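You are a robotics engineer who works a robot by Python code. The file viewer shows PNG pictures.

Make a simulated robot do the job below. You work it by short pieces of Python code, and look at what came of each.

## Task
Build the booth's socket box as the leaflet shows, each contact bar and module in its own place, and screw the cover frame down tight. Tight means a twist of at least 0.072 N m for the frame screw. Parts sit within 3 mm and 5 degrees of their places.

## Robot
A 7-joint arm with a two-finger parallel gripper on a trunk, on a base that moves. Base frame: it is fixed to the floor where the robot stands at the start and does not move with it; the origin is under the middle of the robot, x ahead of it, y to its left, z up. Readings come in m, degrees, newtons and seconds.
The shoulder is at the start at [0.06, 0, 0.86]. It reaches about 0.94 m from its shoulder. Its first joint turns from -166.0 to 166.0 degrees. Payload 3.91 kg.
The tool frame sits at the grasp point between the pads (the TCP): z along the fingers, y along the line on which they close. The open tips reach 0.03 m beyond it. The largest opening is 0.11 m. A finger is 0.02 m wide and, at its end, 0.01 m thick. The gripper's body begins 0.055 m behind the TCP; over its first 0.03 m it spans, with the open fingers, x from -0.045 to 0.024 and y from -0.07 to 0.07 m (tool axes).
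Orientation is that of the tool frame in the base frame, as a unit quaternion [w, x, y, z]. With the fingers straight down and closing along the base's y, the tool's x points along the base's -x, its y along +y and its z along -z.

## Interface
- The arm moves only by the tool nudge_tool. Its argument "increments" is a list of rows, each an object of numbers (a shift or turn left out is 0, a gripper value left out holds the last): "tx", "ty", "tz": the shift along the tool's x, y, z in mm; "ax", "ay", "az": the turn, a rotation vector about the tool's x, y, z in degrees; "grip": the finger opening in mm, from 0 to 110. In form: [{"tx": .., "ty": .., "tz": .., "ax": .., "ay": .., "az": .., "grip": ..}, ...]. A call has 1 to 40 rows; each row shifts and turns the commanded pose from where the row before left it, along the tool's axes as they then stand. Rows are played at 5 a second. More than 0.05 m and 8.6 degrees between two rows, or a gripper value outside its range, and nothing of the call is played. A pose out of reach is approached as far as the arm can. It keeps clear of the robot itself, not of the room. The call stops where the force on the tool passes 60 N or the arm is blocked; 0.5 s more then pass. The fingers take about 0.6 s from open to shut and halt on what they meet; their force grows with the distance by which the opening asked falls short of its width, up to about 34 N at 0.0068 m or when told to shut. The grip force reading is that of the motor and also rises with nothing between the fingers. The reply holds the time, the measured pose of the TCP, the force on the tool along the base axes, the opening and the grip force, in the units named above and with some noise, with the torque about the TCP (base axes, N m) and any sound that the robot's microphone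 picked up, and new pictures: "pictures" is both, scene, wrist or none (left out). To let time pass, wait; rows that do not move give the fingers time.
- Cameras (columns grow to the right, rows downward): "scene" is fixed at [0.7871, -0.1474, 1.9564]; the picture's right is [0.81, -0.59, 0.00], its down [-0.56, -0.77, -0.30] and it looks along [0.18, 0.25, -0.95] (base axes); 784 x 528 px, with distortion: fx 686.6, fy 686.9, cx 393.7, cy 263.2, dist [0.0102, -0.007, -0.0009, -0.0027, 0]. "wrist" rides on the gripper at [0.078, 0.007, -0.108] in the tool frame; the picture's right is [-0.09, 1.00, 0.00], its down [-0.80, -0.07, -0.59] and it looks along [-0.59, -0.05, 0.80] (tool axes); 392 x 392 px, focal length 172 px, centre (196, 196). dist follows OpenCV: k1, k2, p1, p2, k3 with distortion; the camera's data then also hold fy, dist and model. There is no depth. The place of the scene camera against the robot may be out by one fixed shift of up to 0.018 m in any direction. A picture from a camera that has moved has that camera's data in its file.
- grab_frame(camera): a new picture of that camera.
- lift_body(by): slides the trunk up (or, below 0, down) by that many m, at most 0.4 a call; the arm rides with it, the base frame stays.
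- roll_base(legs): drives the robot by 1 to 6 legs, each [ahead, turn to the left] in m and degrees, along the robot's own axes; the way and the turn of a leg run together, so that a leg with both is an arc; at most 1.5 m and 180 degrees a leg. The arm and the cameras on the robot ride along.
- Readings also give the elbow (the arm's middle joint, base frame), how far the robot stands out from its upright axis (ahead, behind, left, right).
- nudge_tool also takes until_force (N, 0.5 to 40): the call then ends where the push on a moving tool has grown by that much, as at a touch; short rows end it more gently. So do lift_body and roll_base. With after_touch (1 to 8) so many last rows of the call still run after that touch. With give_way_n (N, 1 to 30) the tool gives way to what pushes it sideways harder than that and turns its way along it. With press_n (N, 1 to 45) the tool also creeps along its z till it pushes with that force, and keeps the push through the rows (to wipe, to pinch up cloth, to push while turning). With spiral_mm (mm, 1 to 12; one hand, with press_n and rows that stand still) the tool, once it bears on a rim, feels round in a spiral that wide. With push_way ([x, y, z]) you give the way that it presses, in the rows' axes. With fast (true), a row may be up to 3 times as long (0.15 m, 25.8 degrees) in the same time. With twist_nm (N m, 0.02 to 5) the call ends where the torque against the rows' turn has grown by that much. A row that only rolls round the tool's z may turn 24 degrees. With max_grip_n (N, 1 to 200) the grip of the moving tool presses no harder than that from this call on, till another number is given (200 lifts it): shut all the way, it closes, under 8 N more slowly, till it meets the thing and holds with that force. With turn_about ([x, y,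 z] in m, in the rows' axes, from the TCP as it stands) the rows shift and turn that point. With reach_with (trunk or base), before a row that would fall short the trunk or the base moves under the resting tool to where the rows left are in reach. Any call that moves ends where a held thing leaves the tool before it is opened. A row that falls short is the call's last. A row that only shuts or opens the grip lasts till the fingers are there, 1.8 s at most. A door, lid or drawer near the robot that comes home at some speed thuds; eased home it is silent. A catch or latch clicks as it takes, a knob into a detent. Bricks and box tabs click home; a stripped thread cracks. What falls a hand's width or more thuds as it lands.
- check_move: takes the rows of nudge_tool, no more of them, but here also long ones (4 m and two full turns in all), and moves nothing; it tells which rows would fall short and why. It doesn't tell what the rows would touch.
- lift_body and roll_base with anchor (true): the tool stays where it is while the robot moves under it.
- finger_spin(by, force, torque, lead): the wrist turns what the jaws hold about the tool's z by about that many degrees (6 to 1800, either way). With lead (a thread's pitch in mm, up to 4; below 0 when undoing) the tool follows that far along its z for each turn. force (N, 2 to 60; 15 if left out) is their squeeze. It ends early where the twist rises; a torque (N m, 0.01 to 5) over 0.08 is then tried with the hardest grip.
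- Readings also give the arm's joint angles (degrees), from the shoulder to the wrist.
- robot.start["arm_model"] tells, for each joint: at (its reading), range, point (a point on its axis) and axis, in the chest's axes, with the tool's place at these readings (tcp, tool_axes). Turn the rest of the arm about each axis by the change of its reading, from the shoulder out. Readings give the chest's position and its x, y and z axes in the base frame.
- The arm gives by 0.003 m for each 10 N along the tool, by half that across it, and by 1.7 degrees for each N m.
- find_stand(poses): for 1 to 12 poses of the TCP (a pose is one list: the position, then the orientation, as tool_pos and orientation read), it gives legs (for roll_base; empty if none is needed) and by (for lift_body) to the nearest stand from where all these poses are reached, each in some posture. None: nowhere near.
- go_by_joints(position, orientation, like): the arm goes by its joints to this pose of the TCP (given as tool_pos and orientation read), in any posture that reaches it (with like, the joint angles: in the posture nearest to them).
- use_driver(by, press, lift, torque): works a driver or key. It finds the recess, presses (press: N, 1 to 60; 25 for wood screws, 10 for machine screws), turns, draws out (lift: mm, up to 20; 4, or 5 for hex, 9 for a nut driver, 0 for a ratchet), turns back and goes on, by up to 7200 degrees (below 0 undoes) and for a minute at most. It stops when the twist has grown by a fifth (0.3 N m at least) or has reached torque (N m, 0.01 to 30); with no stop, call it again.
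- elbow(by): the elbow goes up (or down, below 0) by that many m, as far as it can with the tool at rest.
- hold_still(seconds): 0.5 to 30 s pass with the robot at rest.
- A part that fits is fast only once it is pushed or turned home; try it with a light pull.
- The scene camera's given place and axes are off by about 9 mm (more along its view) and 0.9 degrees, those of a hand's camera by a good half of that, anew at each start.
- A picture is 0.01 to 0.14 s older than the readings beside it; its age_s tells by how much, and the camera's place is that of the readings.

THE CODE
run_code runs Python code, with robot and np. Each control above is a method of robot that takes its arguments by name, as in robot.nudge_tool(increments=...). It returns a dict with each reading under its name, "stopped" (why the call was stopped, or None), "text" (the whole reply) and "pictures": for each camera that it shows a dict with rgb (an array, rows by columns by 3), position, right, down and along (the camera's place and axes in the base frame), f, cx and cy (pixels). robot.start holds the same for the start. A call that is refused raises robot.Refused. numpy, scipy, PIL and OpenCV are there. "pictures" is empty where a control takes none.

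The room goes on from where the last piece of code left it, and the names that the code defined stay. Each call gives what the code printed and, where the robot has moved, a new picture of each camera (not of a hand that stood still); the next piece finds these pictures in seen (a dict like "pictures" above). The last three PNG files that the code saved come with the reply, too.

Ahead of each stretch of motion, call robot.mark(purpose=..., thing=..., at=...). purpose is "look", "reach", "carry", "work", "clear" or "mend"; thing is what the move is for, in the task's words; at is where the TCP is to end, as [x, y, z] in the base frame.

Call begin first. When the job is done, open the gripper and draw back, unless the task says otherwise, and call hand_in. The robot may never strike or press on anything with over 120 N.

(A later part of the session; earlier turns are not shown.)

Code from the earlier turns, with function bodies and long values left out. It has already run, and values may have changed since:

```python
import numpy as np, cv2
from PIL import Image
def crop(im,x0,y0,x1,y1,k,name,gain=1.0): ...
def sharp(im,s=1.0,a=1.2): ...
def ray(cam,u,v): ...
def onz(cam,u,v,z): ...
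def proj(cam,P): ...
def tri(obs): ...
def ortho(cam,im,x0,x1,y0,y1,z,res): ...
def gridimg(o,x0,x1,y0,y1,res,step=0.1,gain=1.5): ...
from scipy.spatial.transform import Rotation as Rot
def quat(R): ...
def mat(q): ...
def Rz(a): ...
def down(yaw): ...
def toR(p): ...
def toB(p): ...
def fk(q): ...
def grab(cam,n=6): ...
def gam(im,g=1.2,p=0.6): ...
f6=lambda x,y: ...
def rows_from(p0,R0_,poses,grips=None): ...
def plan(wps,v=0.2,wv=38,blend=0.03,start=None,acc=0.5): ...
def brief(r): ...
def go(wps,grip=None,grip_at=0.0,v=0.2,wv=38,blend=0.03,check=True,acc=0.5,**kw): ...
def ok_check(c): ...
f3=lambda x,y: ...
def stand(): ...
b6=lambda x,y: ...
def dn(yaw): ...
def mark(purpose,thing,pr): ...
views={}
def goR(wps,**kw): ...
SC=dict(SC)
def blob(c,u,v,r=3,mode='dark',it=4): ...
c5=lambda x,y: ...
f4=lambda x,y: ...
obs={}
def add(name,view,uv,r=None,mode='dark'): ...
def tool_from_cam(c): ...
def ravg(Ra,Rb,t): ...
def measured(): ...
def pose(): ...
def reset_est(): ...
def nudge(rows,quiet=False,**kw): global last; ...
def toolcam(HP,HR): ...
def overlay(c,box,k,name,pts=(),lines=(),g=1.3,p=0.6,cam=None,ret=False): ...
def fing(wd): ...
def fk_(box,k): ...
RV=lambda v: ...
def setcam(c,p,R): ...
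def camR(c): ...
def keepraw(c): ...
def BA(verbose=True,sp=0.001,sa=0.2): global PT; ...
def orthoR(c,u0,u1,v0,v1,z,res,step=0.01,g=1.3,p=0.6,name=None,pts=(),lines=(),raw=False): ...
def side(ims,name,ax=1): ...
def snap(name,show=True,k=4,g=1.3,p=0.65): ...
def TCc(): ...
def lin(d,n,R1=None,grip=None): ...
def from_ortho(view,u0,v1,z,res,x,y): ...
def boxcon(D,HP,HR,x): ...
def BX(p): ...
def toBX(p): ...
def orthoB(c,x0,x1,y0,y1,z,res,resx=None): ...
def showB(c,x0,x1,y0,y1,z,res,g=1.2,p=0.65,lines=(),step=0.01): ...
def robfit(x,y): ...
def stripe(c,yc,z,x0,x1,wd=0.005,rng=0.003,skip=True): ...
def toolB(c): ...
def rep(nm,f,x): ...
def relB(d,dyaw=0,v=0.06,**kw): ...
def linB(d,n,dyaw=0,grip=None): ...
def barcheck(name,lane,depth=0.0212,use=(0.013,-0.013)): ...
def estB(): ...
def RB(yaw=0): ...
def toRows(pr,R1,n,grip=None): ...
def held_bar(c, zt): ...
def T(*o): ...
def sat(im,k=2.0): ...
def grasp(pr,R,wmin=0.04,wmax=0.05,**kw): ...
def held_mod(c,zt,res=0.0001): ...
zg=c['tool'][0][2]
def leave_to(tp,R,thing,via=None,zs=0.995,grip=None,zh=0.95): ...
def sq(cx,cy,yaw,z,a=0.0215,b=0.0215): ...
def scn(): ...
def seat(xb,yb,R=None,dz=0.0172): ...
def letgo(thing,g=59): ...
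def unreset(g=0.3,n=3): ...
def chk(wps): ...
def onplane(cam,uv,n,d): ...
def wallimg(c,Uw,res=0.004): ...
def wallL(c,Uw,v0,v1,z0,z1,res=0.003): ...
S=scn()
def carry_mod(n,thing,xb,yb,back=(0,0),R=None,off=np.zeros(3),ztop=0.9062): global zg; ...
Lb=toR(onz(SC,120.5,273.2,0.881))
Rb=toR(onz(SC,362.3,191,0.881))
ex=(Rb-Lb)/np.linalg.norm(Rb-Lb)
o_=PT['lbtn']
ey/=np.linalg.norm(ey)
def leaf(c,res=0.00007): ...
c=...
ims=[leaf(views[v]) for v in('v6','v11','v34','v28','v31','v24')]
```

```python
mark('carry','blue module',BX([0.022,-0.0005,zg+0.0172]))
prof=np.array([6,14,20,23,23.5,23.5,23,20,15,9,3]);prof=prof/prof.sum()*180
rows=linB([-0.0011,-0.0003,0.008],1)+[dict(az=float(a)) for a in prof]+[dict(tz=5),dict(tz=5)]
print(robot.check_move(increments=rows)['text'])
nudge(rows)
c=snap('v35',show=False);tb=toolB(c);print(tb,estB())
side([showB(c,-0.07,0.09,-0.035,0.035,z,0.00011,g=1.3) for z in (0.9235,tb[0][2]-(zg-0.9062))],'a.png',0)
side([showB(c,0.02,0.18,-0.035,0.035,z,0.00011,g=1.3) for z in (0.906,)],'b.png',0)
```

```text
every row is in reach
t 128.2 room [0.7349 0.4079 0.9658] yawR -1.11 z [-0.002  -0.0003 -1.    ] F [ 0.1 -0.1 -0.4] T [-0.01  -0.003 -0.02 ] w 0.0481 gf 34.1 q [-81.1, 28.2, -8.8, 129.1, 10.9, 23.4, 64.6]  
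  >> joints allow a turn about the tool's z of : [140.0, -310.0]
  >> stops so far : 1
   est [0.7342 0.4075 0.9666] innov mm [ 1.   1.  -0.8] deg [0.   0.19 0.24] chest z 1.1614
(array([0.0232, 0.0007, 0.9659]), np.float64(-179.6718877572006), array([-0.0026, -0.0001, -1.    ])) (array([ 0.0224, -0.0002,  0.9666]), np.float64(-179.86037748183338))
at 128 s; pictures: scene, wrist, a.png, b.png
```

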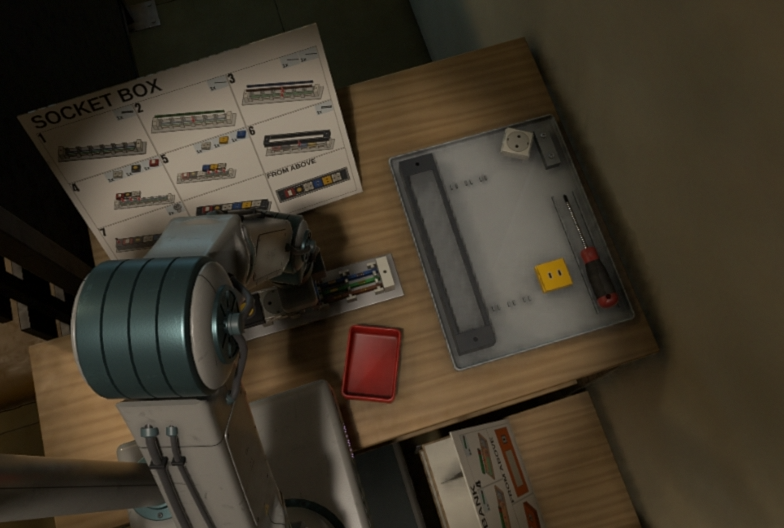

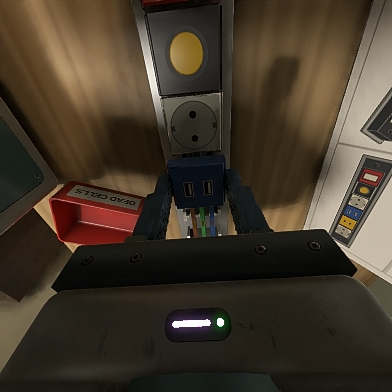

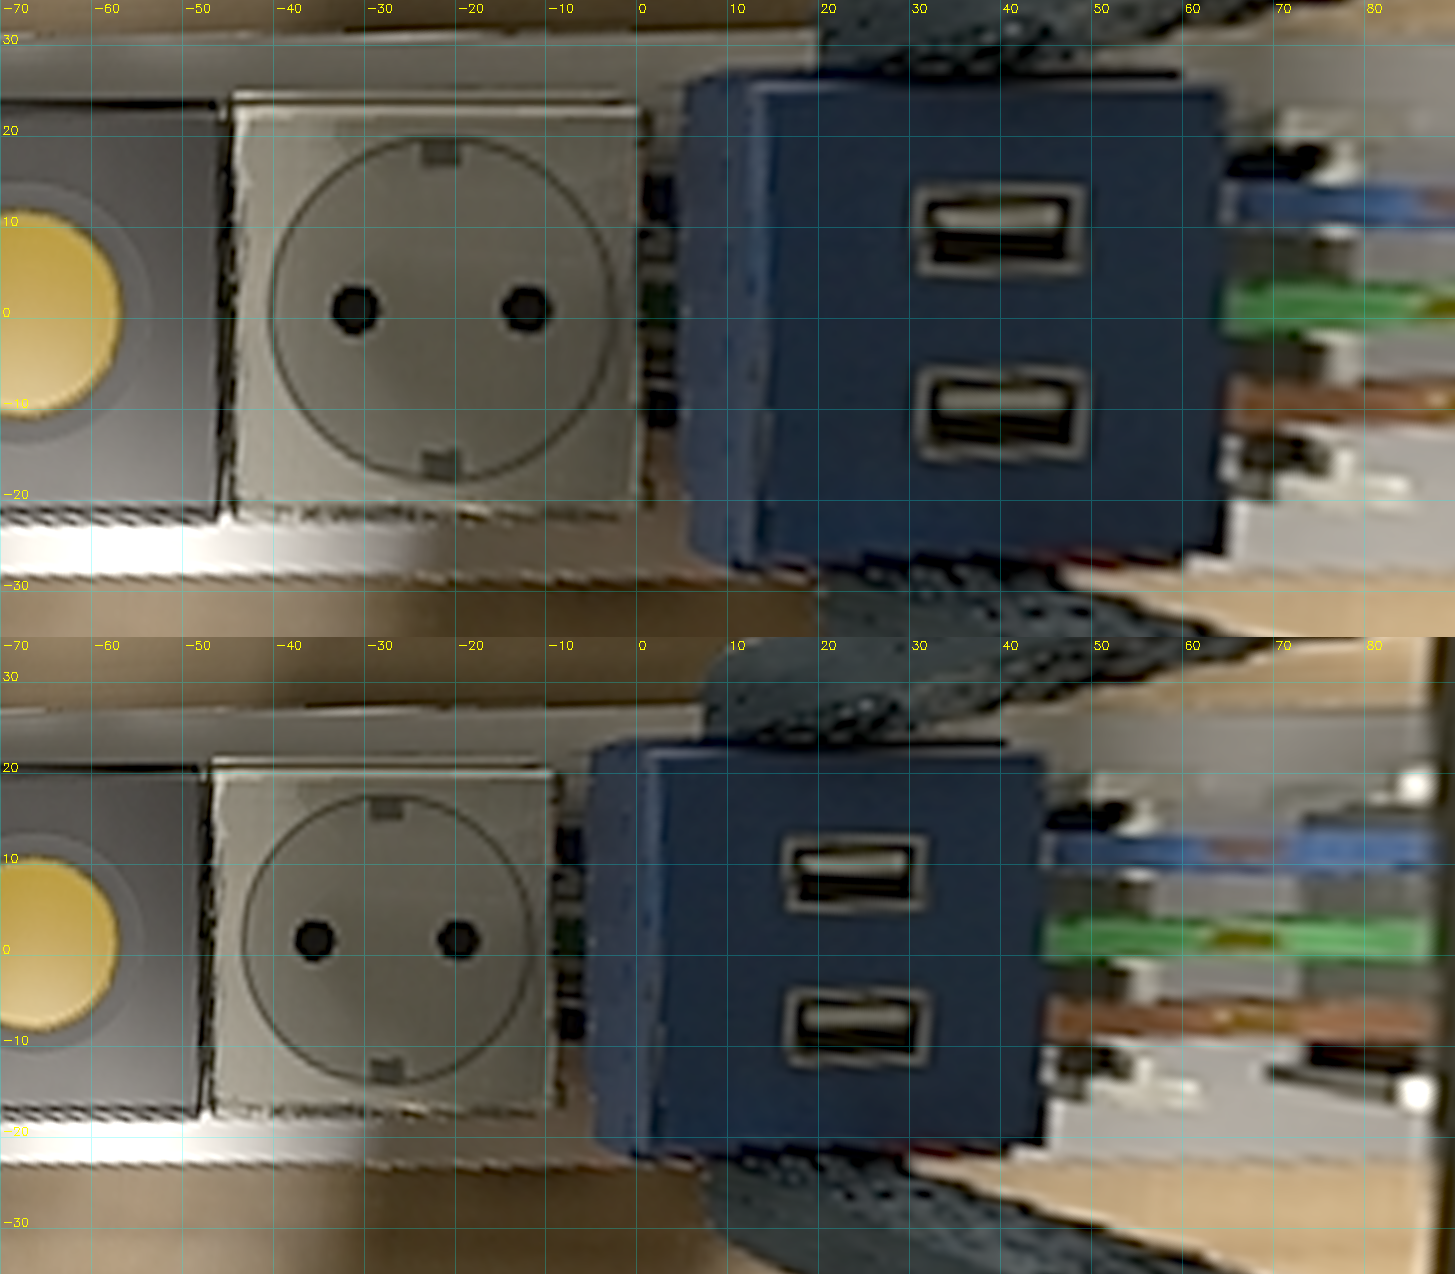

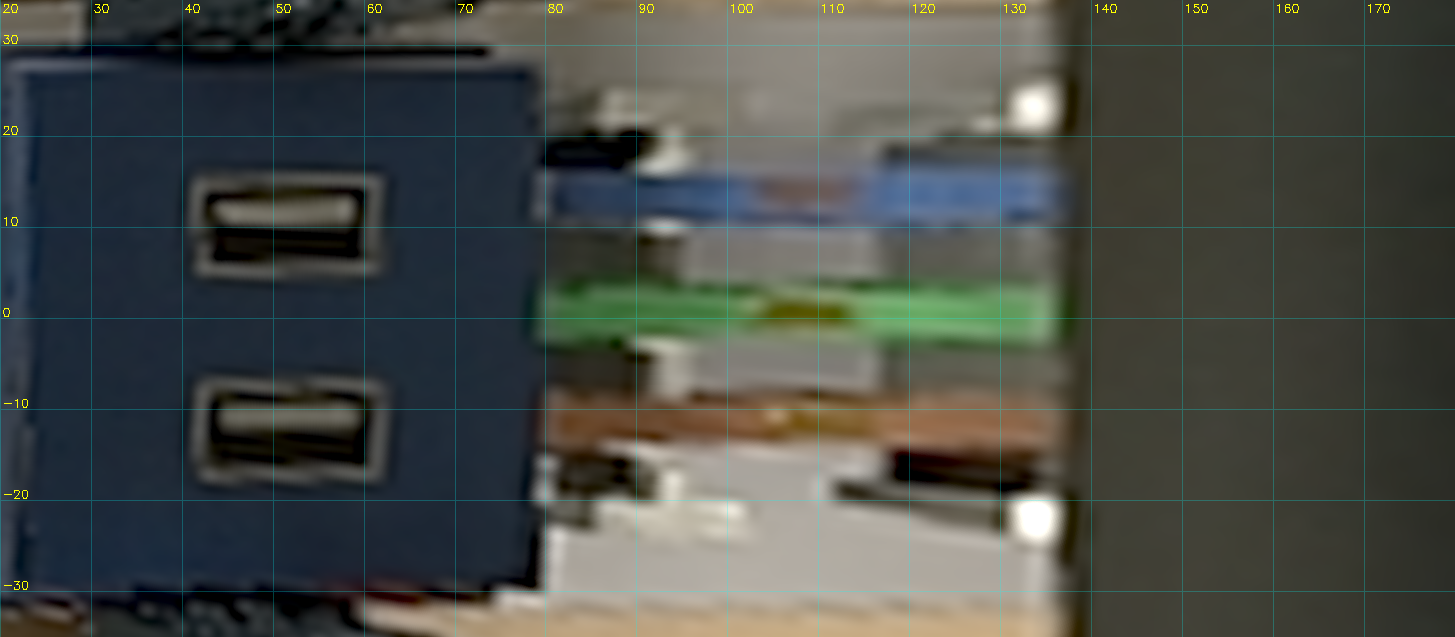

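```python
seat(0.0232,0.0004,R=RB(180.1));letgo('blue module',58)
leave_to([1.1235,0.3203],dn(88.6),'yellow module')
c=snap('v36',show=False)
overlay(c,(0,0,392,245),4,'a.png',lines=[sq(1.1237,0.3203,88.6,0.906)],g=1.5)
S=scn();side([showB(S,-0.18,0.18,-0.045,0.045,0.9235,0.00025,g=2,step=0.023)],'b.png')
overlay(views['v35'],(320,145,392,255),10,'c.png',g=1,p=.8)
```

```text
t 130.8 room [0.7353 0.4077 0.9423] yawR -1.11 z [-0.002  -0.0003 -1.    ] F [-0.7 -0.1  0.9] T [-0.032  0.    -0.03 ] w 0.0481 gf 34.8 q [-79.8, 31.8, -7.4, 129.0, 11.9, 19.9, 63.6] STOP stopped in row 11: the force on the tool changed by as much as was asked; the commanded pose now lies on the row's line, as far along as the tool got
  >> joints allow a turn about the tool's z of : [150.0, -310.0]
  >> stops so far : 1
  >> stopped in row 11 : the force on the tool changed by as much as was asked; the commanded pose now lies on the row's line, as far along as the tool got
   est [0.735  0.4076 0.9427] innov mm [ 0.  -0.5  5.8] deg [-0.06  0.16  0.2 ] chest z 1.1613
seat depth 0.017993014693815645 (array([ 0.0232, -0.0001,  0.9427]), np.float64(-179.6962781092255))
t 135.6 room [1.1239 0.319  0.9507] yawR 88.30 z [-0.0028 -0.0004 -1.    ] F [-0.  -0.2 -0.1] T [0.029 0.009 0.   ] w 0.0581 gf 0.1 q [-21.0, 48.3, 12.1, 89.9, -13.1, 43.2, -49.4]  
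  >> joints allow a turn about the tool's z of : [270.0, -150.0]
  >> stops so far : 1
   est [1.1237 0.3199 0.9504] innov mm [ 0.5 -1.1  1.2] deg [-0.04  0.12 -0.27] chest z 1.1614
at 136 s; pictures: scene, wrist, a.png, b.png, c.png
```

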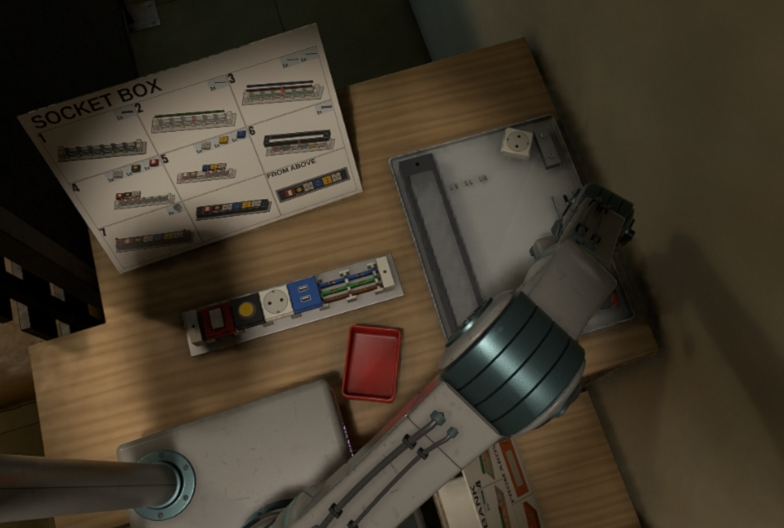

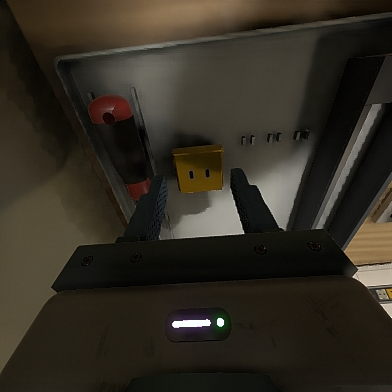

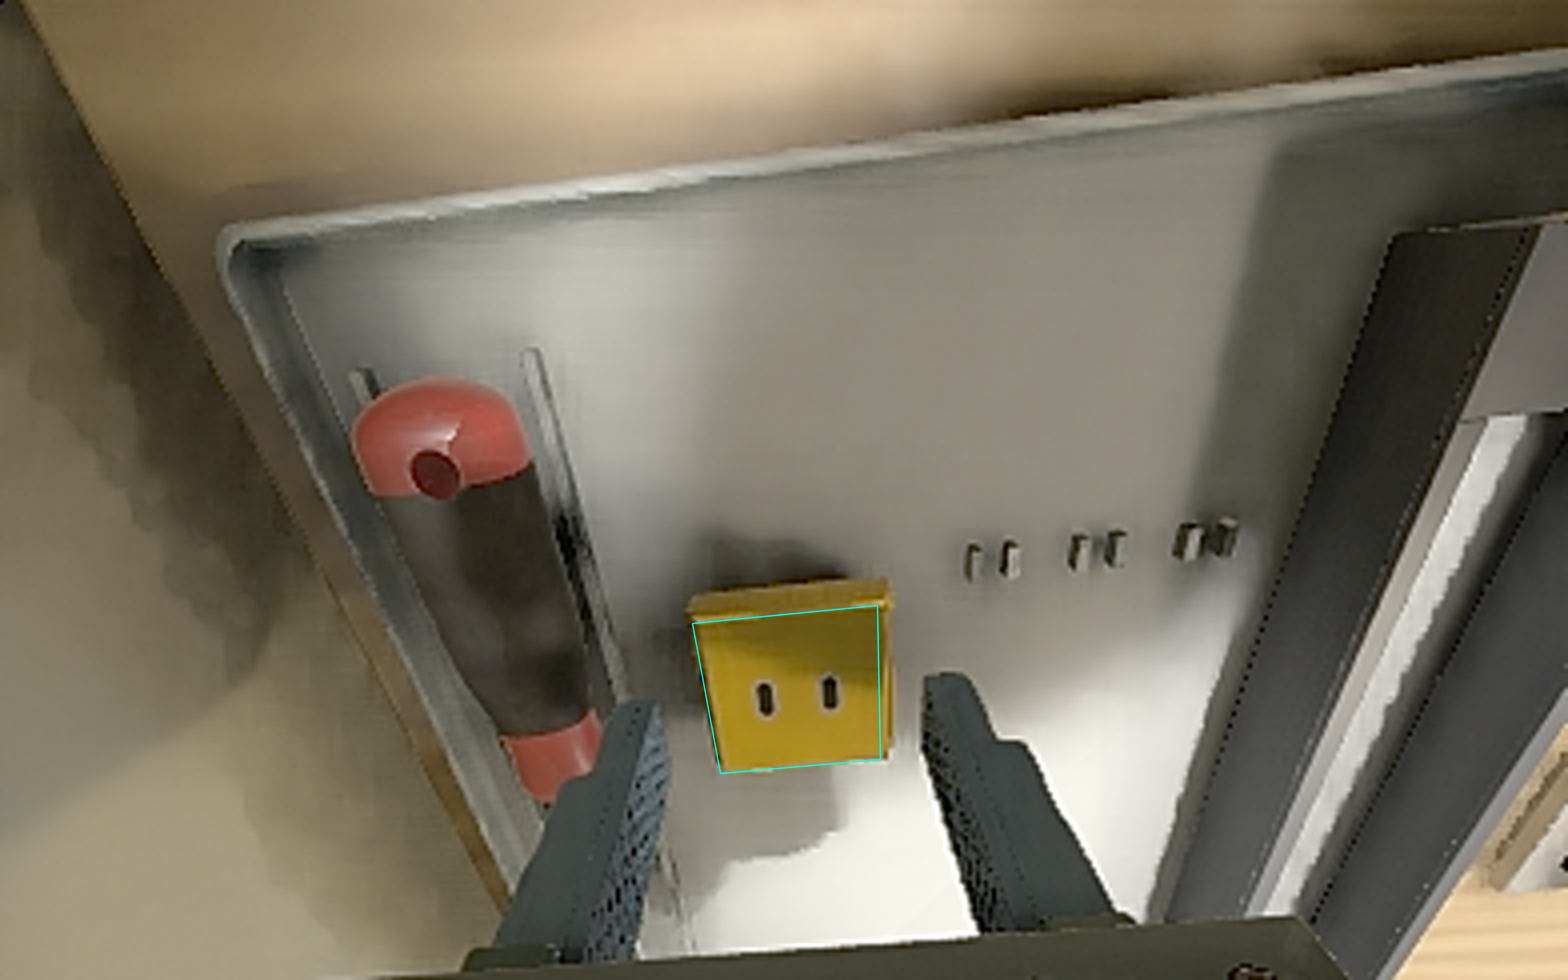

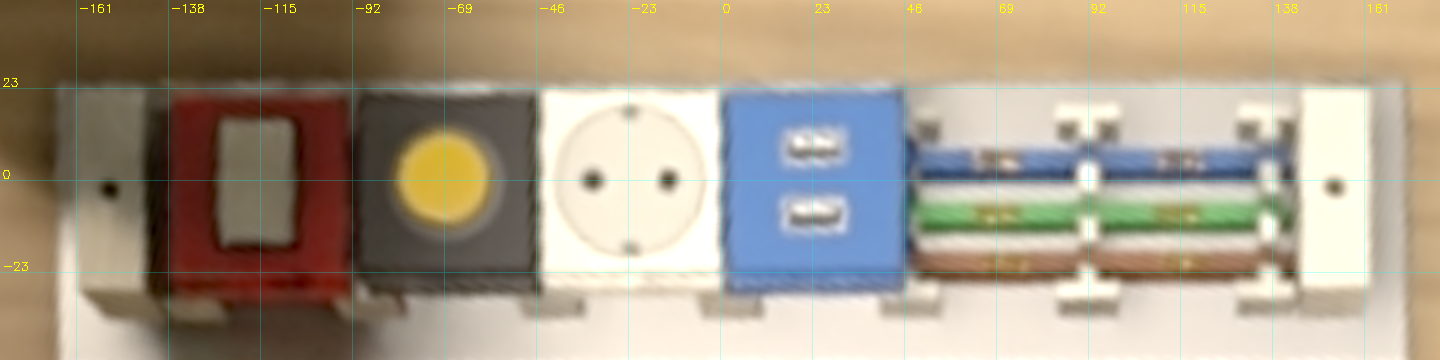

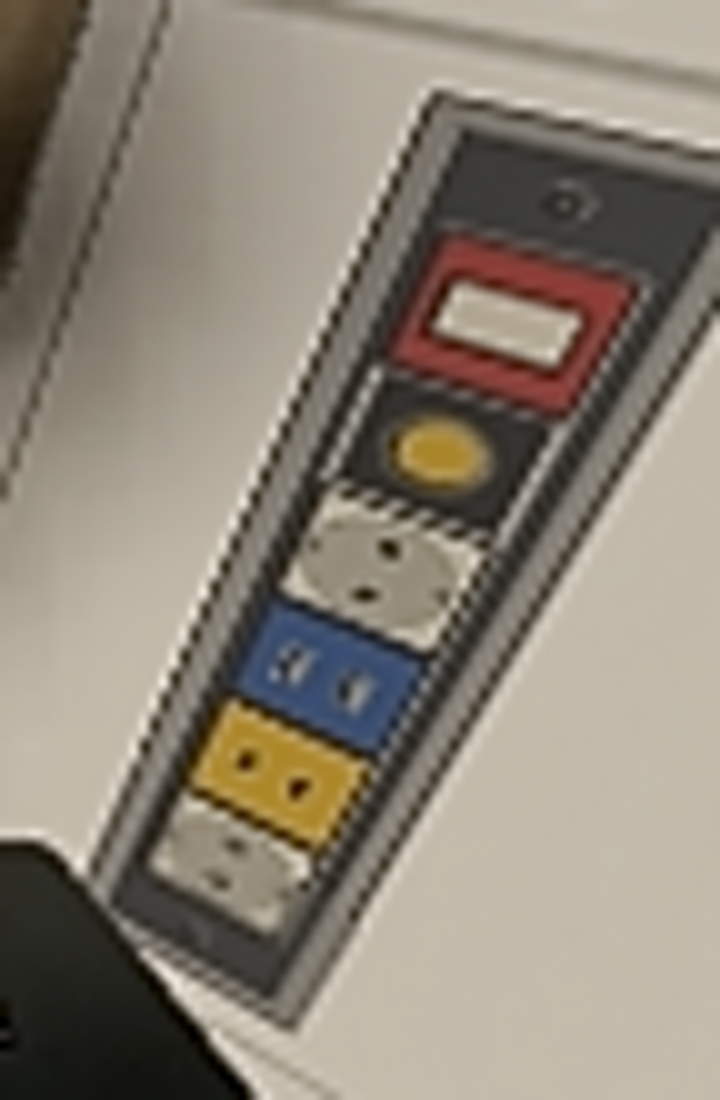

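```python
grasp([1.1233,0.3203,0.9215],dn(88.6))
carry_mod(37,'yellow module',0.0695,-0.0005,back=(-0.015,0.003))
side([held_mod(views['v24'],0.9200-0.9062),held_mod(views['v38'],zg-0.9062)],'b.png')
```

```text
t 137.6 room [1.1243 0.3203 0.9236] yawR 88.30 z [ 0.0032 -0.0024 -1.    ] F [-0.2  0.  -0.7] T [0.013 0.025 0.05 ] w 0.0483 gf 34.2 q [-21.6, 51.2, 11.3, 89.7, -13.9, 40.4, -48.7]  
  >> mean force : [-0.31, -0.1, 0.13]
  >> joints allow a turn about the tool's z of : [270.0, -150.0]
  >> stops so far : 1
   est [1.1235 0.3201 0.9219] innov mm [ 1.  -0.8  1.5] deg [-0.16 -0.18 -0.39] chest z 1.1614
zg 0.9230390176067067
t 141.6 room [0.7806 0.4047 0.9665] yawR 178.55 z [-0.0003  0.002  -1.    ] F [ 0.3 -0.2 -0.4] T [ 0.019 -0.025 -0.01 ] w 0.0483 gf 34.3 q [-39.8, 32.8, 32.1, 127.0, -36.2, 29.1, -78.4]  
  >> joints allow a turn about the tool's z of : [330.0, -120.0]
  >> stops so far : 1
   est [0.7811 0.4056 0.967 ] innov mm [-1.2 -1.8 -0.3] deg [ 0.11 -0.03 -0.03] chest z 1.1613
(array([ 0.0684, -0.0024,  0.9667]), np.float64(0.06523874655817252), array([ 0.0005,  0.002 , -1.    ])) (array([ 0.0693, -0.0009,  0.967 ]), np.float64(0.09305244385373296))
at 142 s; pictures: scene, wrist, a.png, b.png
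```

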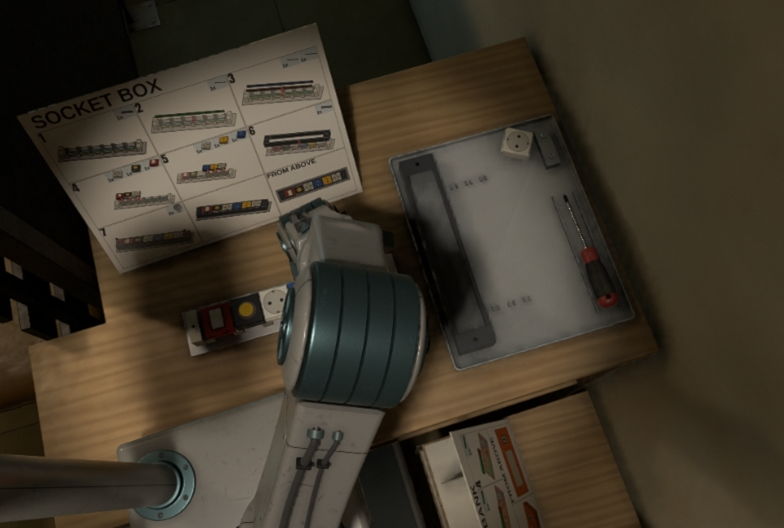

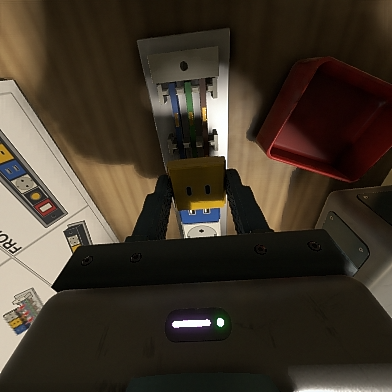

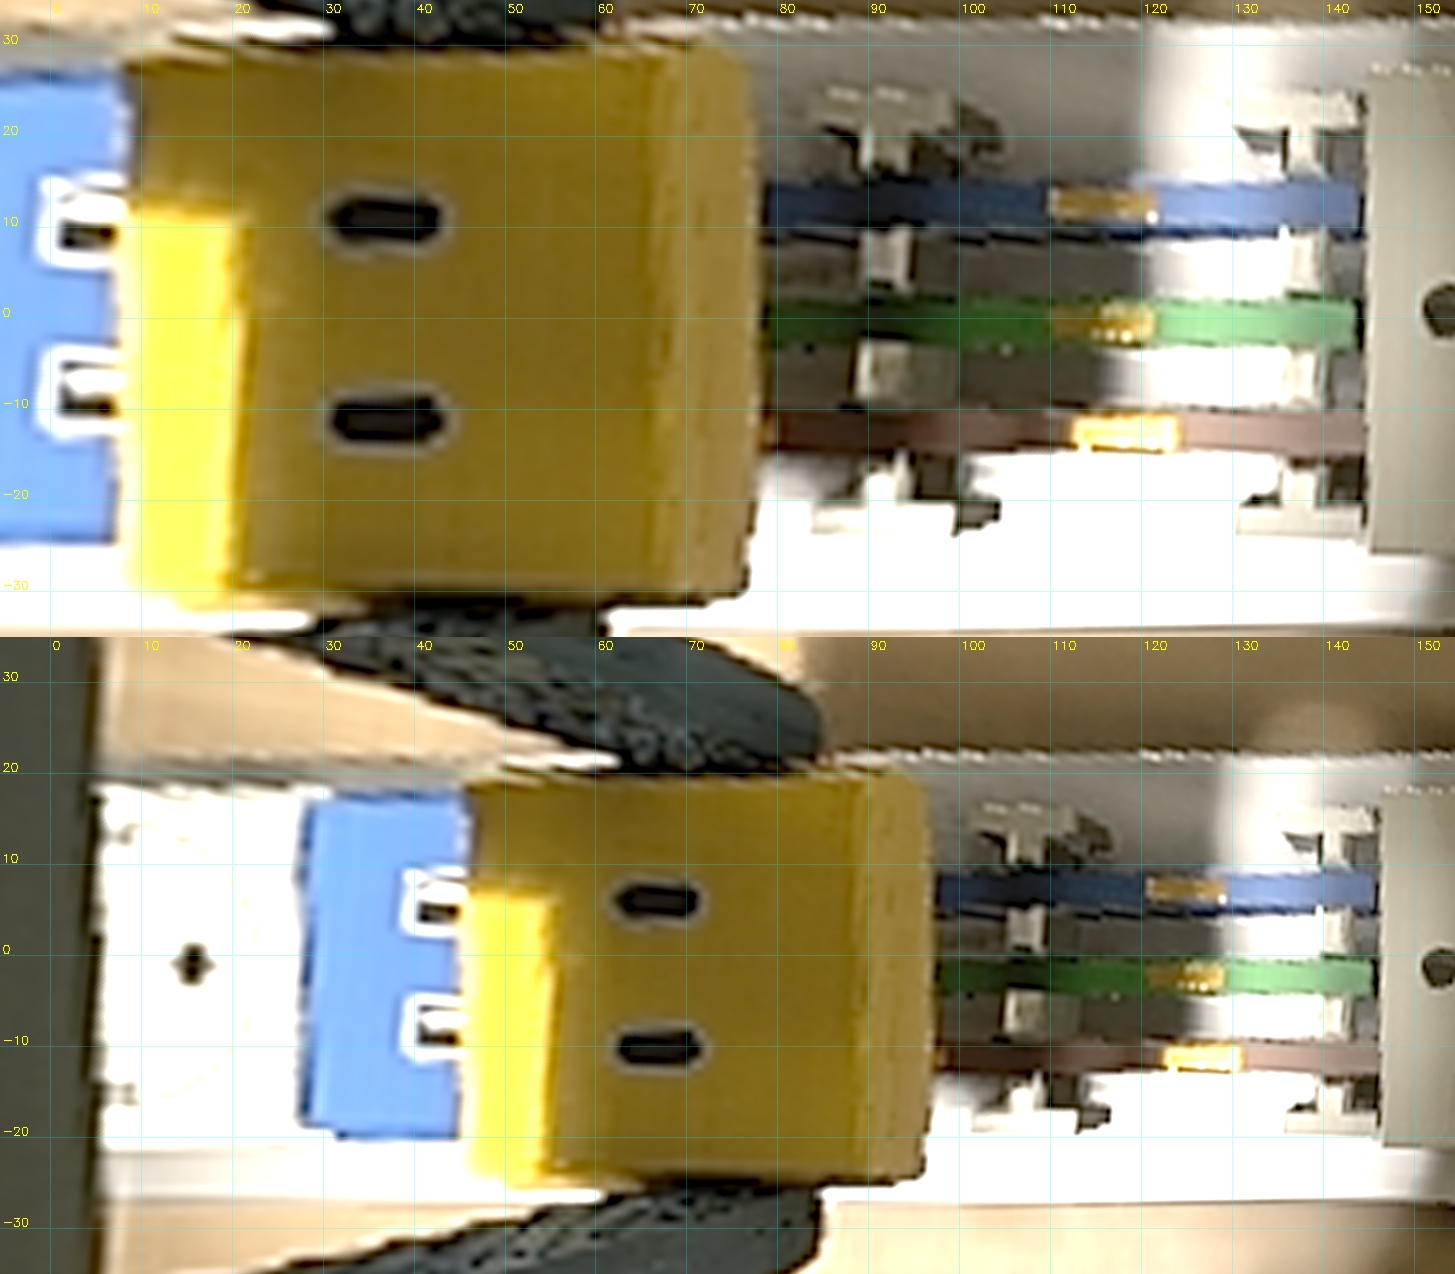

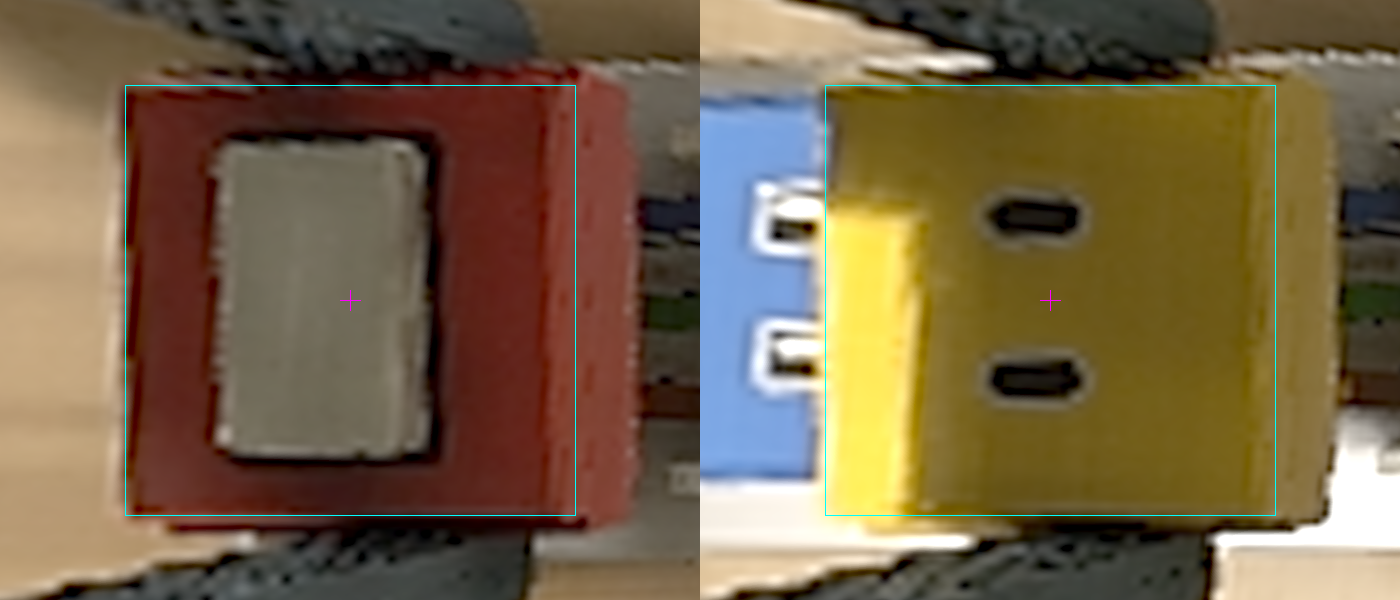

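```python
seat(0.0702,0.0)
S=scn();views['sc2']=S;S['raw']=SC['raw']
H14=fk_((165,185),14);I14=fk_((165,195),14)
def TR(*o): 
    p,e=tri([(views[v],*uv) for v,uv in o]);return toR(p),e
print('s2',TR(('v32',H14(525,250)),('v33',I14(526,312)),('sc',obs['s2']['sc']),('v2',obs['s2']['v2']),('v1',obs['s2']['v1'])))
print('s1',TR(('v32',H14(598,592)),('sc',obs['s1']['sc']),('v1',obs['s1']['v1'])))
del views['sc2']
side([orthoR(c,1.10,1.24,0.48,0.61,0.897,0.00027,g=2) for c in(S,views['v32'],views['v2'])],'a.png')
print(toR(onz(SC,*obs['w1a']['sc'],0.9058)),toR(onz(SC,*obs['w1b']['sc'],0.9058)),toR(onz(views['v32'],*H14(1075,622),0.9062)))
```

```text
t 144.4 room [0.7817 0.4067 0.9402] yawR 178.55 z [-0.0003  0.002  -1.    ] F [-0.3  0.5  0.7] T [-0.013 -0.025  0.   ] w 0.0483 gf 33.8 q [-43.0, 36.4, 28.1, 126.5, -39.8, 25.9, -75.3] STOP stopped in row 11: the force on the tool changed by as much as was asked; the commanded pose now lies on the row's line, as far along as the tool got
  >> joints allow a turn about the tool's z of : [340.0, -120.0]
  >> stops so far : 1
  >> stopped in row 11 : the force on the tool changed by as much as was asked; the commanded pose now lies on the row's line, as far along as the tool got
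   est [0.7816 0.4062 0.9398] innov mm [-0.4 -0.3  4.6] deg [ 0.1  -0.08 -0.14] chest z 1.1612
seat depth 0.016801936214645652 (array([ 0.0698, -0.0003,  0.9398]), np.float64(-0.04237097497196675))
s2 (array([1.1969, 0.5171, 0.9005]), [0.0003, 0.0004, 0.0001, 0.0002, 0.0004])
s1 (array([1.1978, 0.5562, 0.9018]), [0.0004, 0.0006, 0.0009])
[1.1462 0.5496 0.9058] [1.1561 0.5658 0.9058] [1.156  0.5651 0.9062]
at 144 s; pictures: scene, wrist, a.png
```

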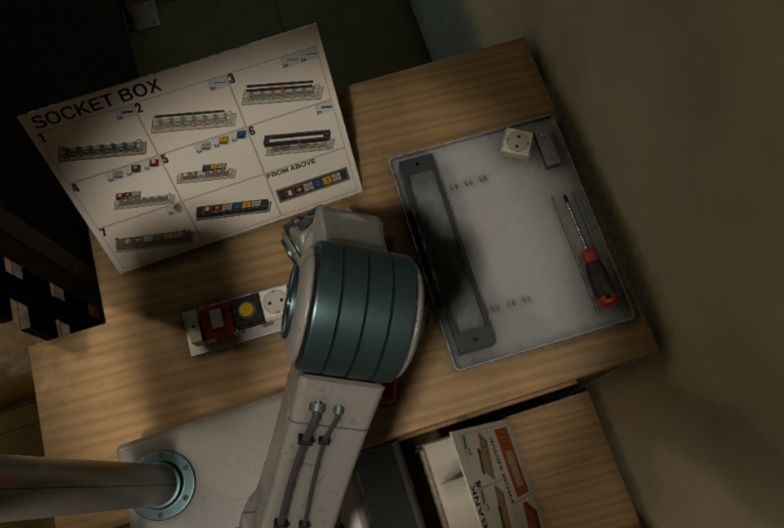

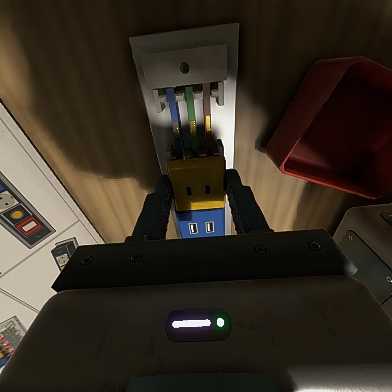

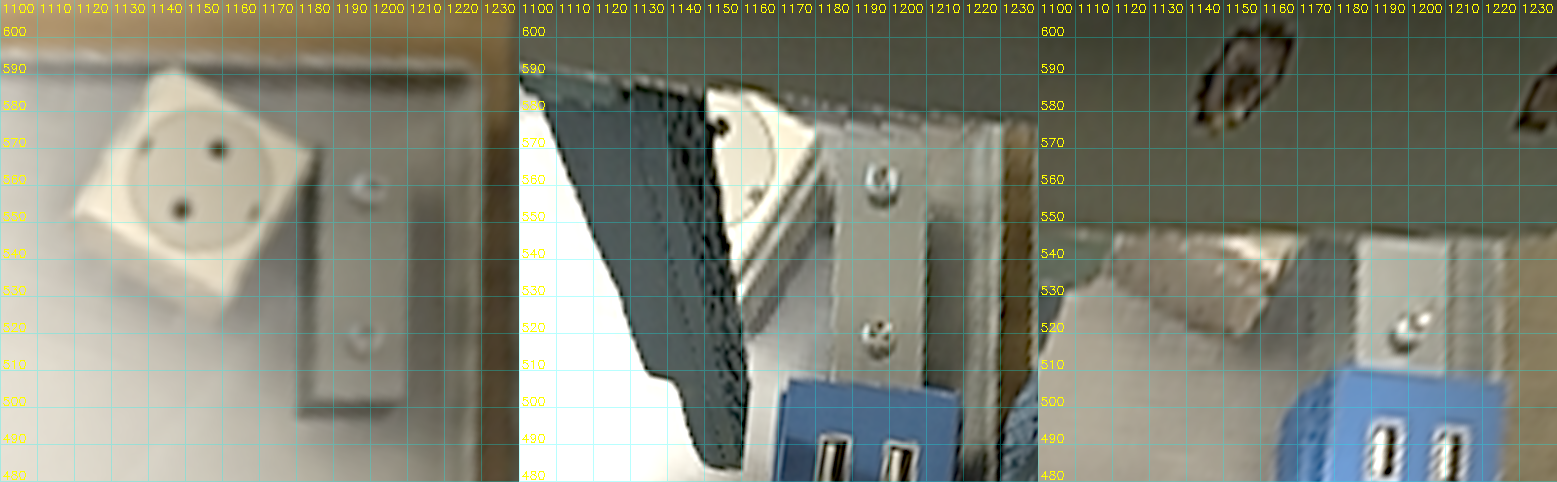

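```python
def Ry(a): return Rot.from_euler('y',a,degrees=True).as_matrix()
def Rx(a): return Rot.from_euler('x',a,degrees=True).as_matrix()
Rw=dn(58.5)@Ry(-7);wc=np.array([1.1511,0.5574,0]);dw=np.array([np.cos(np.radians(58.5)),np.sin(np.radians(58.5)),0])
gp=wc-dw*(0.011+0.0036)+[0,0,0.924]
p_=toR(pose()[0]);R_=pose()[1]
print(chk([([p_[0],p_[1],0.995],R_),([gp[0],gp[1],0.995],Rw),(gp,Rw)]))
letgo('yellow module',57)
leave_to(gp,Rw,'second white socket module')
c=snap('v39',show=False)
overlay(c,(0,0,392,245),4,'a.png',lines=[sq(wc[0],wc[1],58.5,0.906)],pts=[toB([1.1969,0.5171,0.901]),toB([1.198,0.557,0.901])],g=1.3)
S=scn();side([showB(S,-0.18,0.18,-0.045,0.045,0.9235,0.00025,g=2,step=0.023)],'b.png')
```

```text
every row is in reach
t 150.1 room [1.1446 0.5453 0.9512] yawR 58.67 z [ 0.0673  0.1016 -0.9926] F [ 0.1  0.1 -0.2] T [-0.016 -0.016 -0.03 ] w 0.057 gf 0.0 q [-40.7, 67.9, 7.8, 47.6, -6.6, 57.9, -12.2]  
  >> joints allow a turn about the tool's z of : [200.0, -170.0]
  >> stops so far : 1
   est [1.1438 0.545  0.9503] innov mm [0.9 0.1 0.8] deg [-0.18 -0.22  0.2 ] chest z 1.1613
at 150 s; pictures: scene, wrist, a.png, b.png
```

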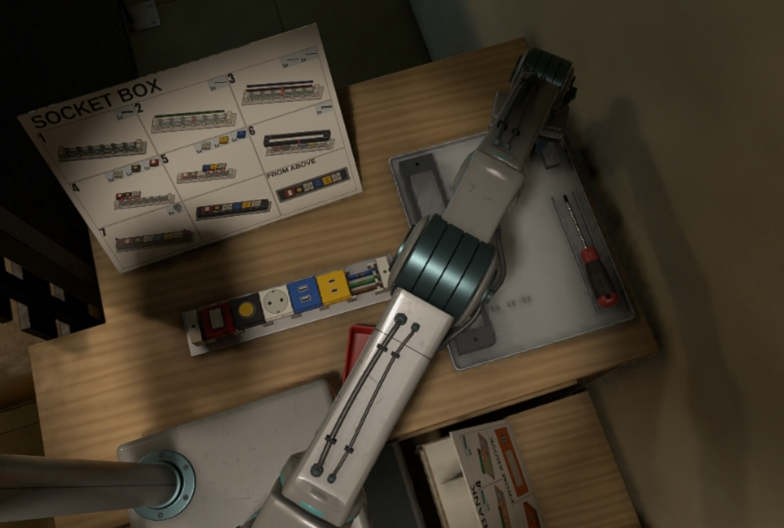

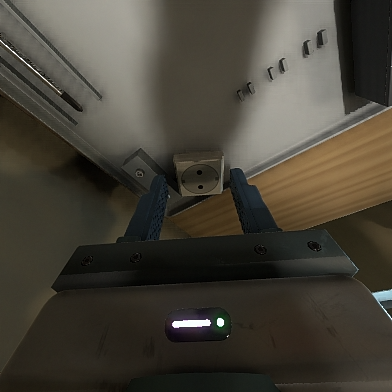

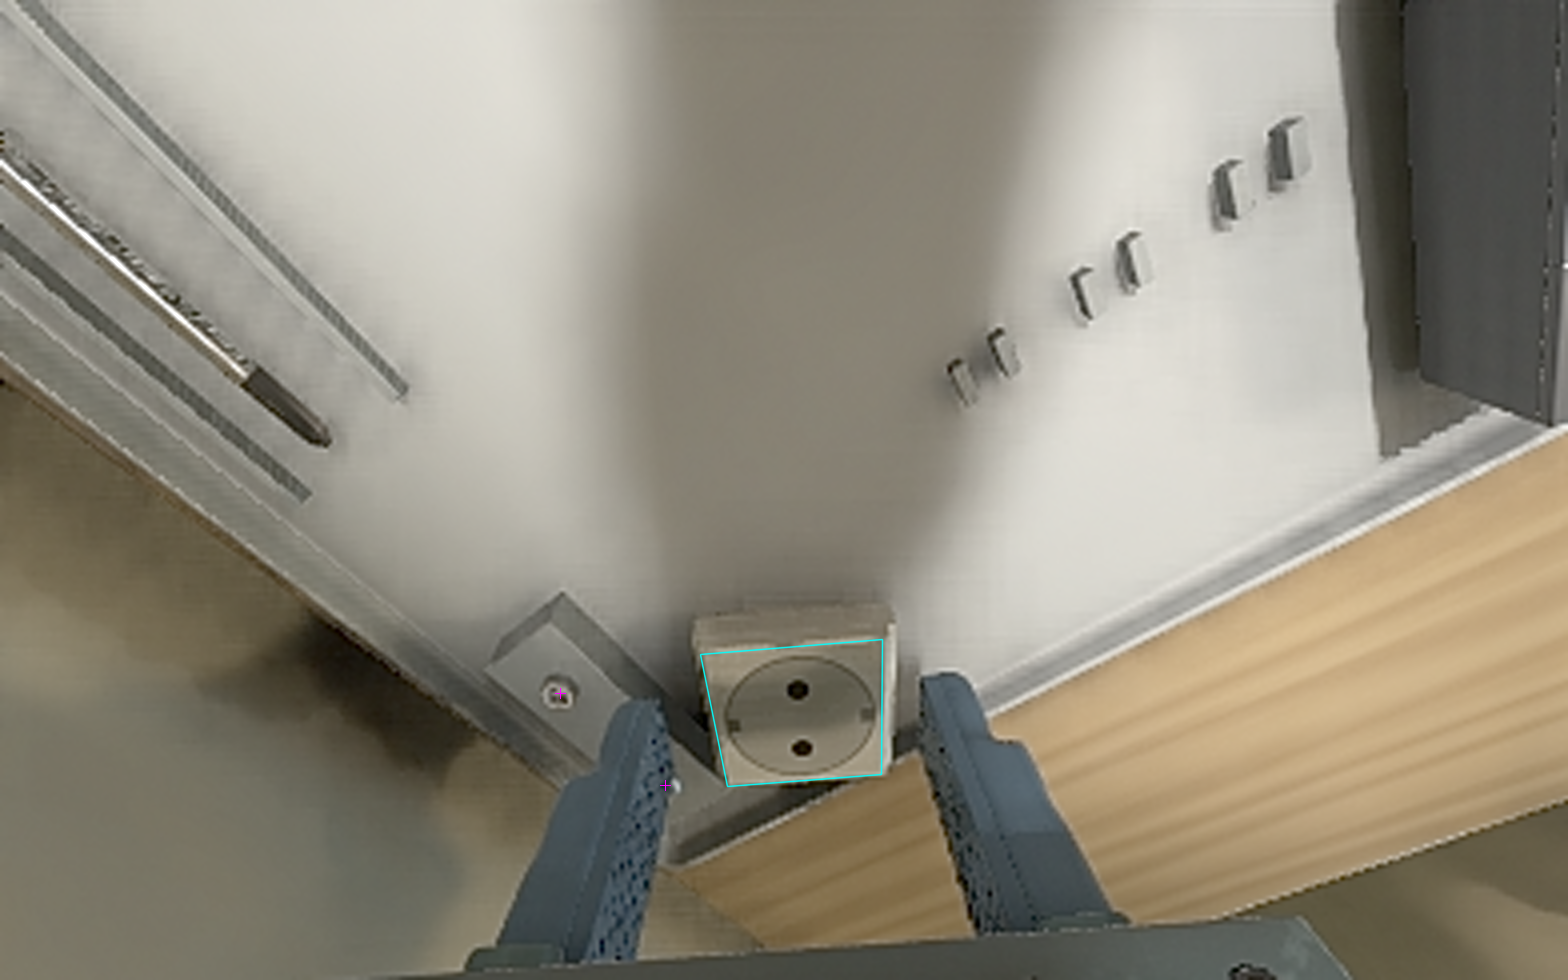

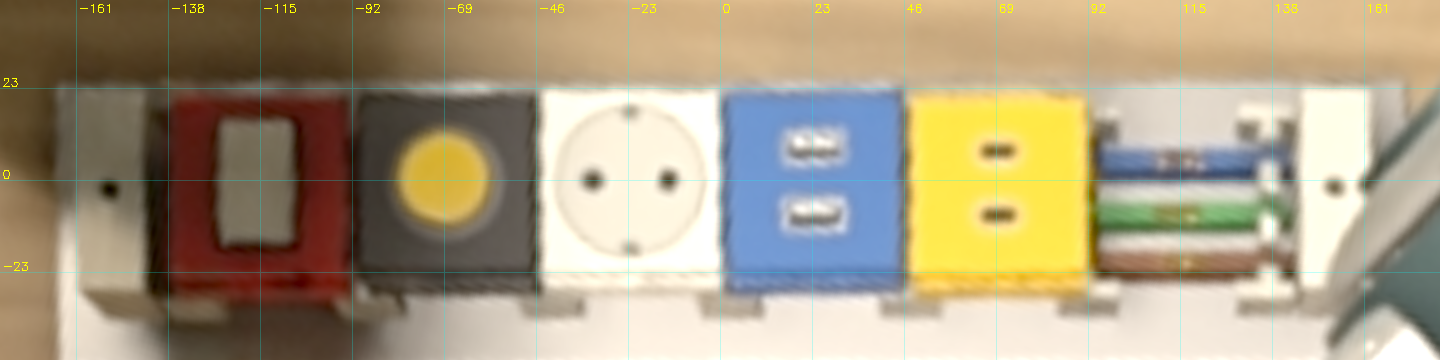

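```python
gp=wc-dw*(0.0095+0.0036)+[0,0,0.925]
grasp(gp,Rw)
Rp=RB(180.1)@Ry(-7)
carry_mod(40,'second white socket module',0.115-0.0131,0.0003,back=(-0.015,-0.02),R=Rp)
c=views['v41'];side([showB(c,0.03,0.19,-0.035,0.035,z,0.00011,g=1.3) for z in (0.9235,0.9195)],'b.png',0)
overlay(views['v40'],(90,150,190,230),12,'c.png',g=1.5)
```

```text
t 152.2 room [1.1451 0.5471 0.9259] yawR 58.67 z [ 0.066   0.1031 -0.9925] F [-0.2 -1.   0.3] T [ 0.025 -0.013  0.   ] w 0.0483 gf 33.8 q [-40.9, 70.2, 7.7, 47.2, -6.7, 56.0, -12.2]  
  >> mean force : [-0.13, -0.16, 0.27]
  >> joints allow a turn about the tool's z of : [200.0, -170.0]
  >> stops so far : 1
   est [1.1442 0.5463 0.9252] innov mm [-0.1  0.1  0.6] deg [-0.08 -0.22  0.19] chest z 1.1613
zg 0.9256089143502431
t 155.6 room [0.8132 0.4048 0.9691] yawR -1.13 z [ 0.1248  0.0023 -0.9922] F [-0.3  0.1 -0.5] T [-0.015  0.048  0.   ] w 0.0483 gf 33.5 q [-78.3, 29.7, -14.3, 126.3, 1.3, 21.8, 66.0]  
  >> joints allow a turn about the tool's z of : [150.0, -300.0]
  >> stops so far : 1
   est [0.8136 0.4057 0.9696] innov mm [-0.4 -1.2 -0.1] deg [ 0.24 -0.15  0.22] chest z 1.1613
(array([ 0.1015, -0.0009,  0.9695]), np.float64(-179.70704634683656), array([ 0.1243,  0.0048, -0.9922])) (array([0.1018, 0.0001, 0.9696]), np.float64(-179.86136625476672))
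at 156 s; pictures: scene, wrist, a.png, b.png, c.png
```

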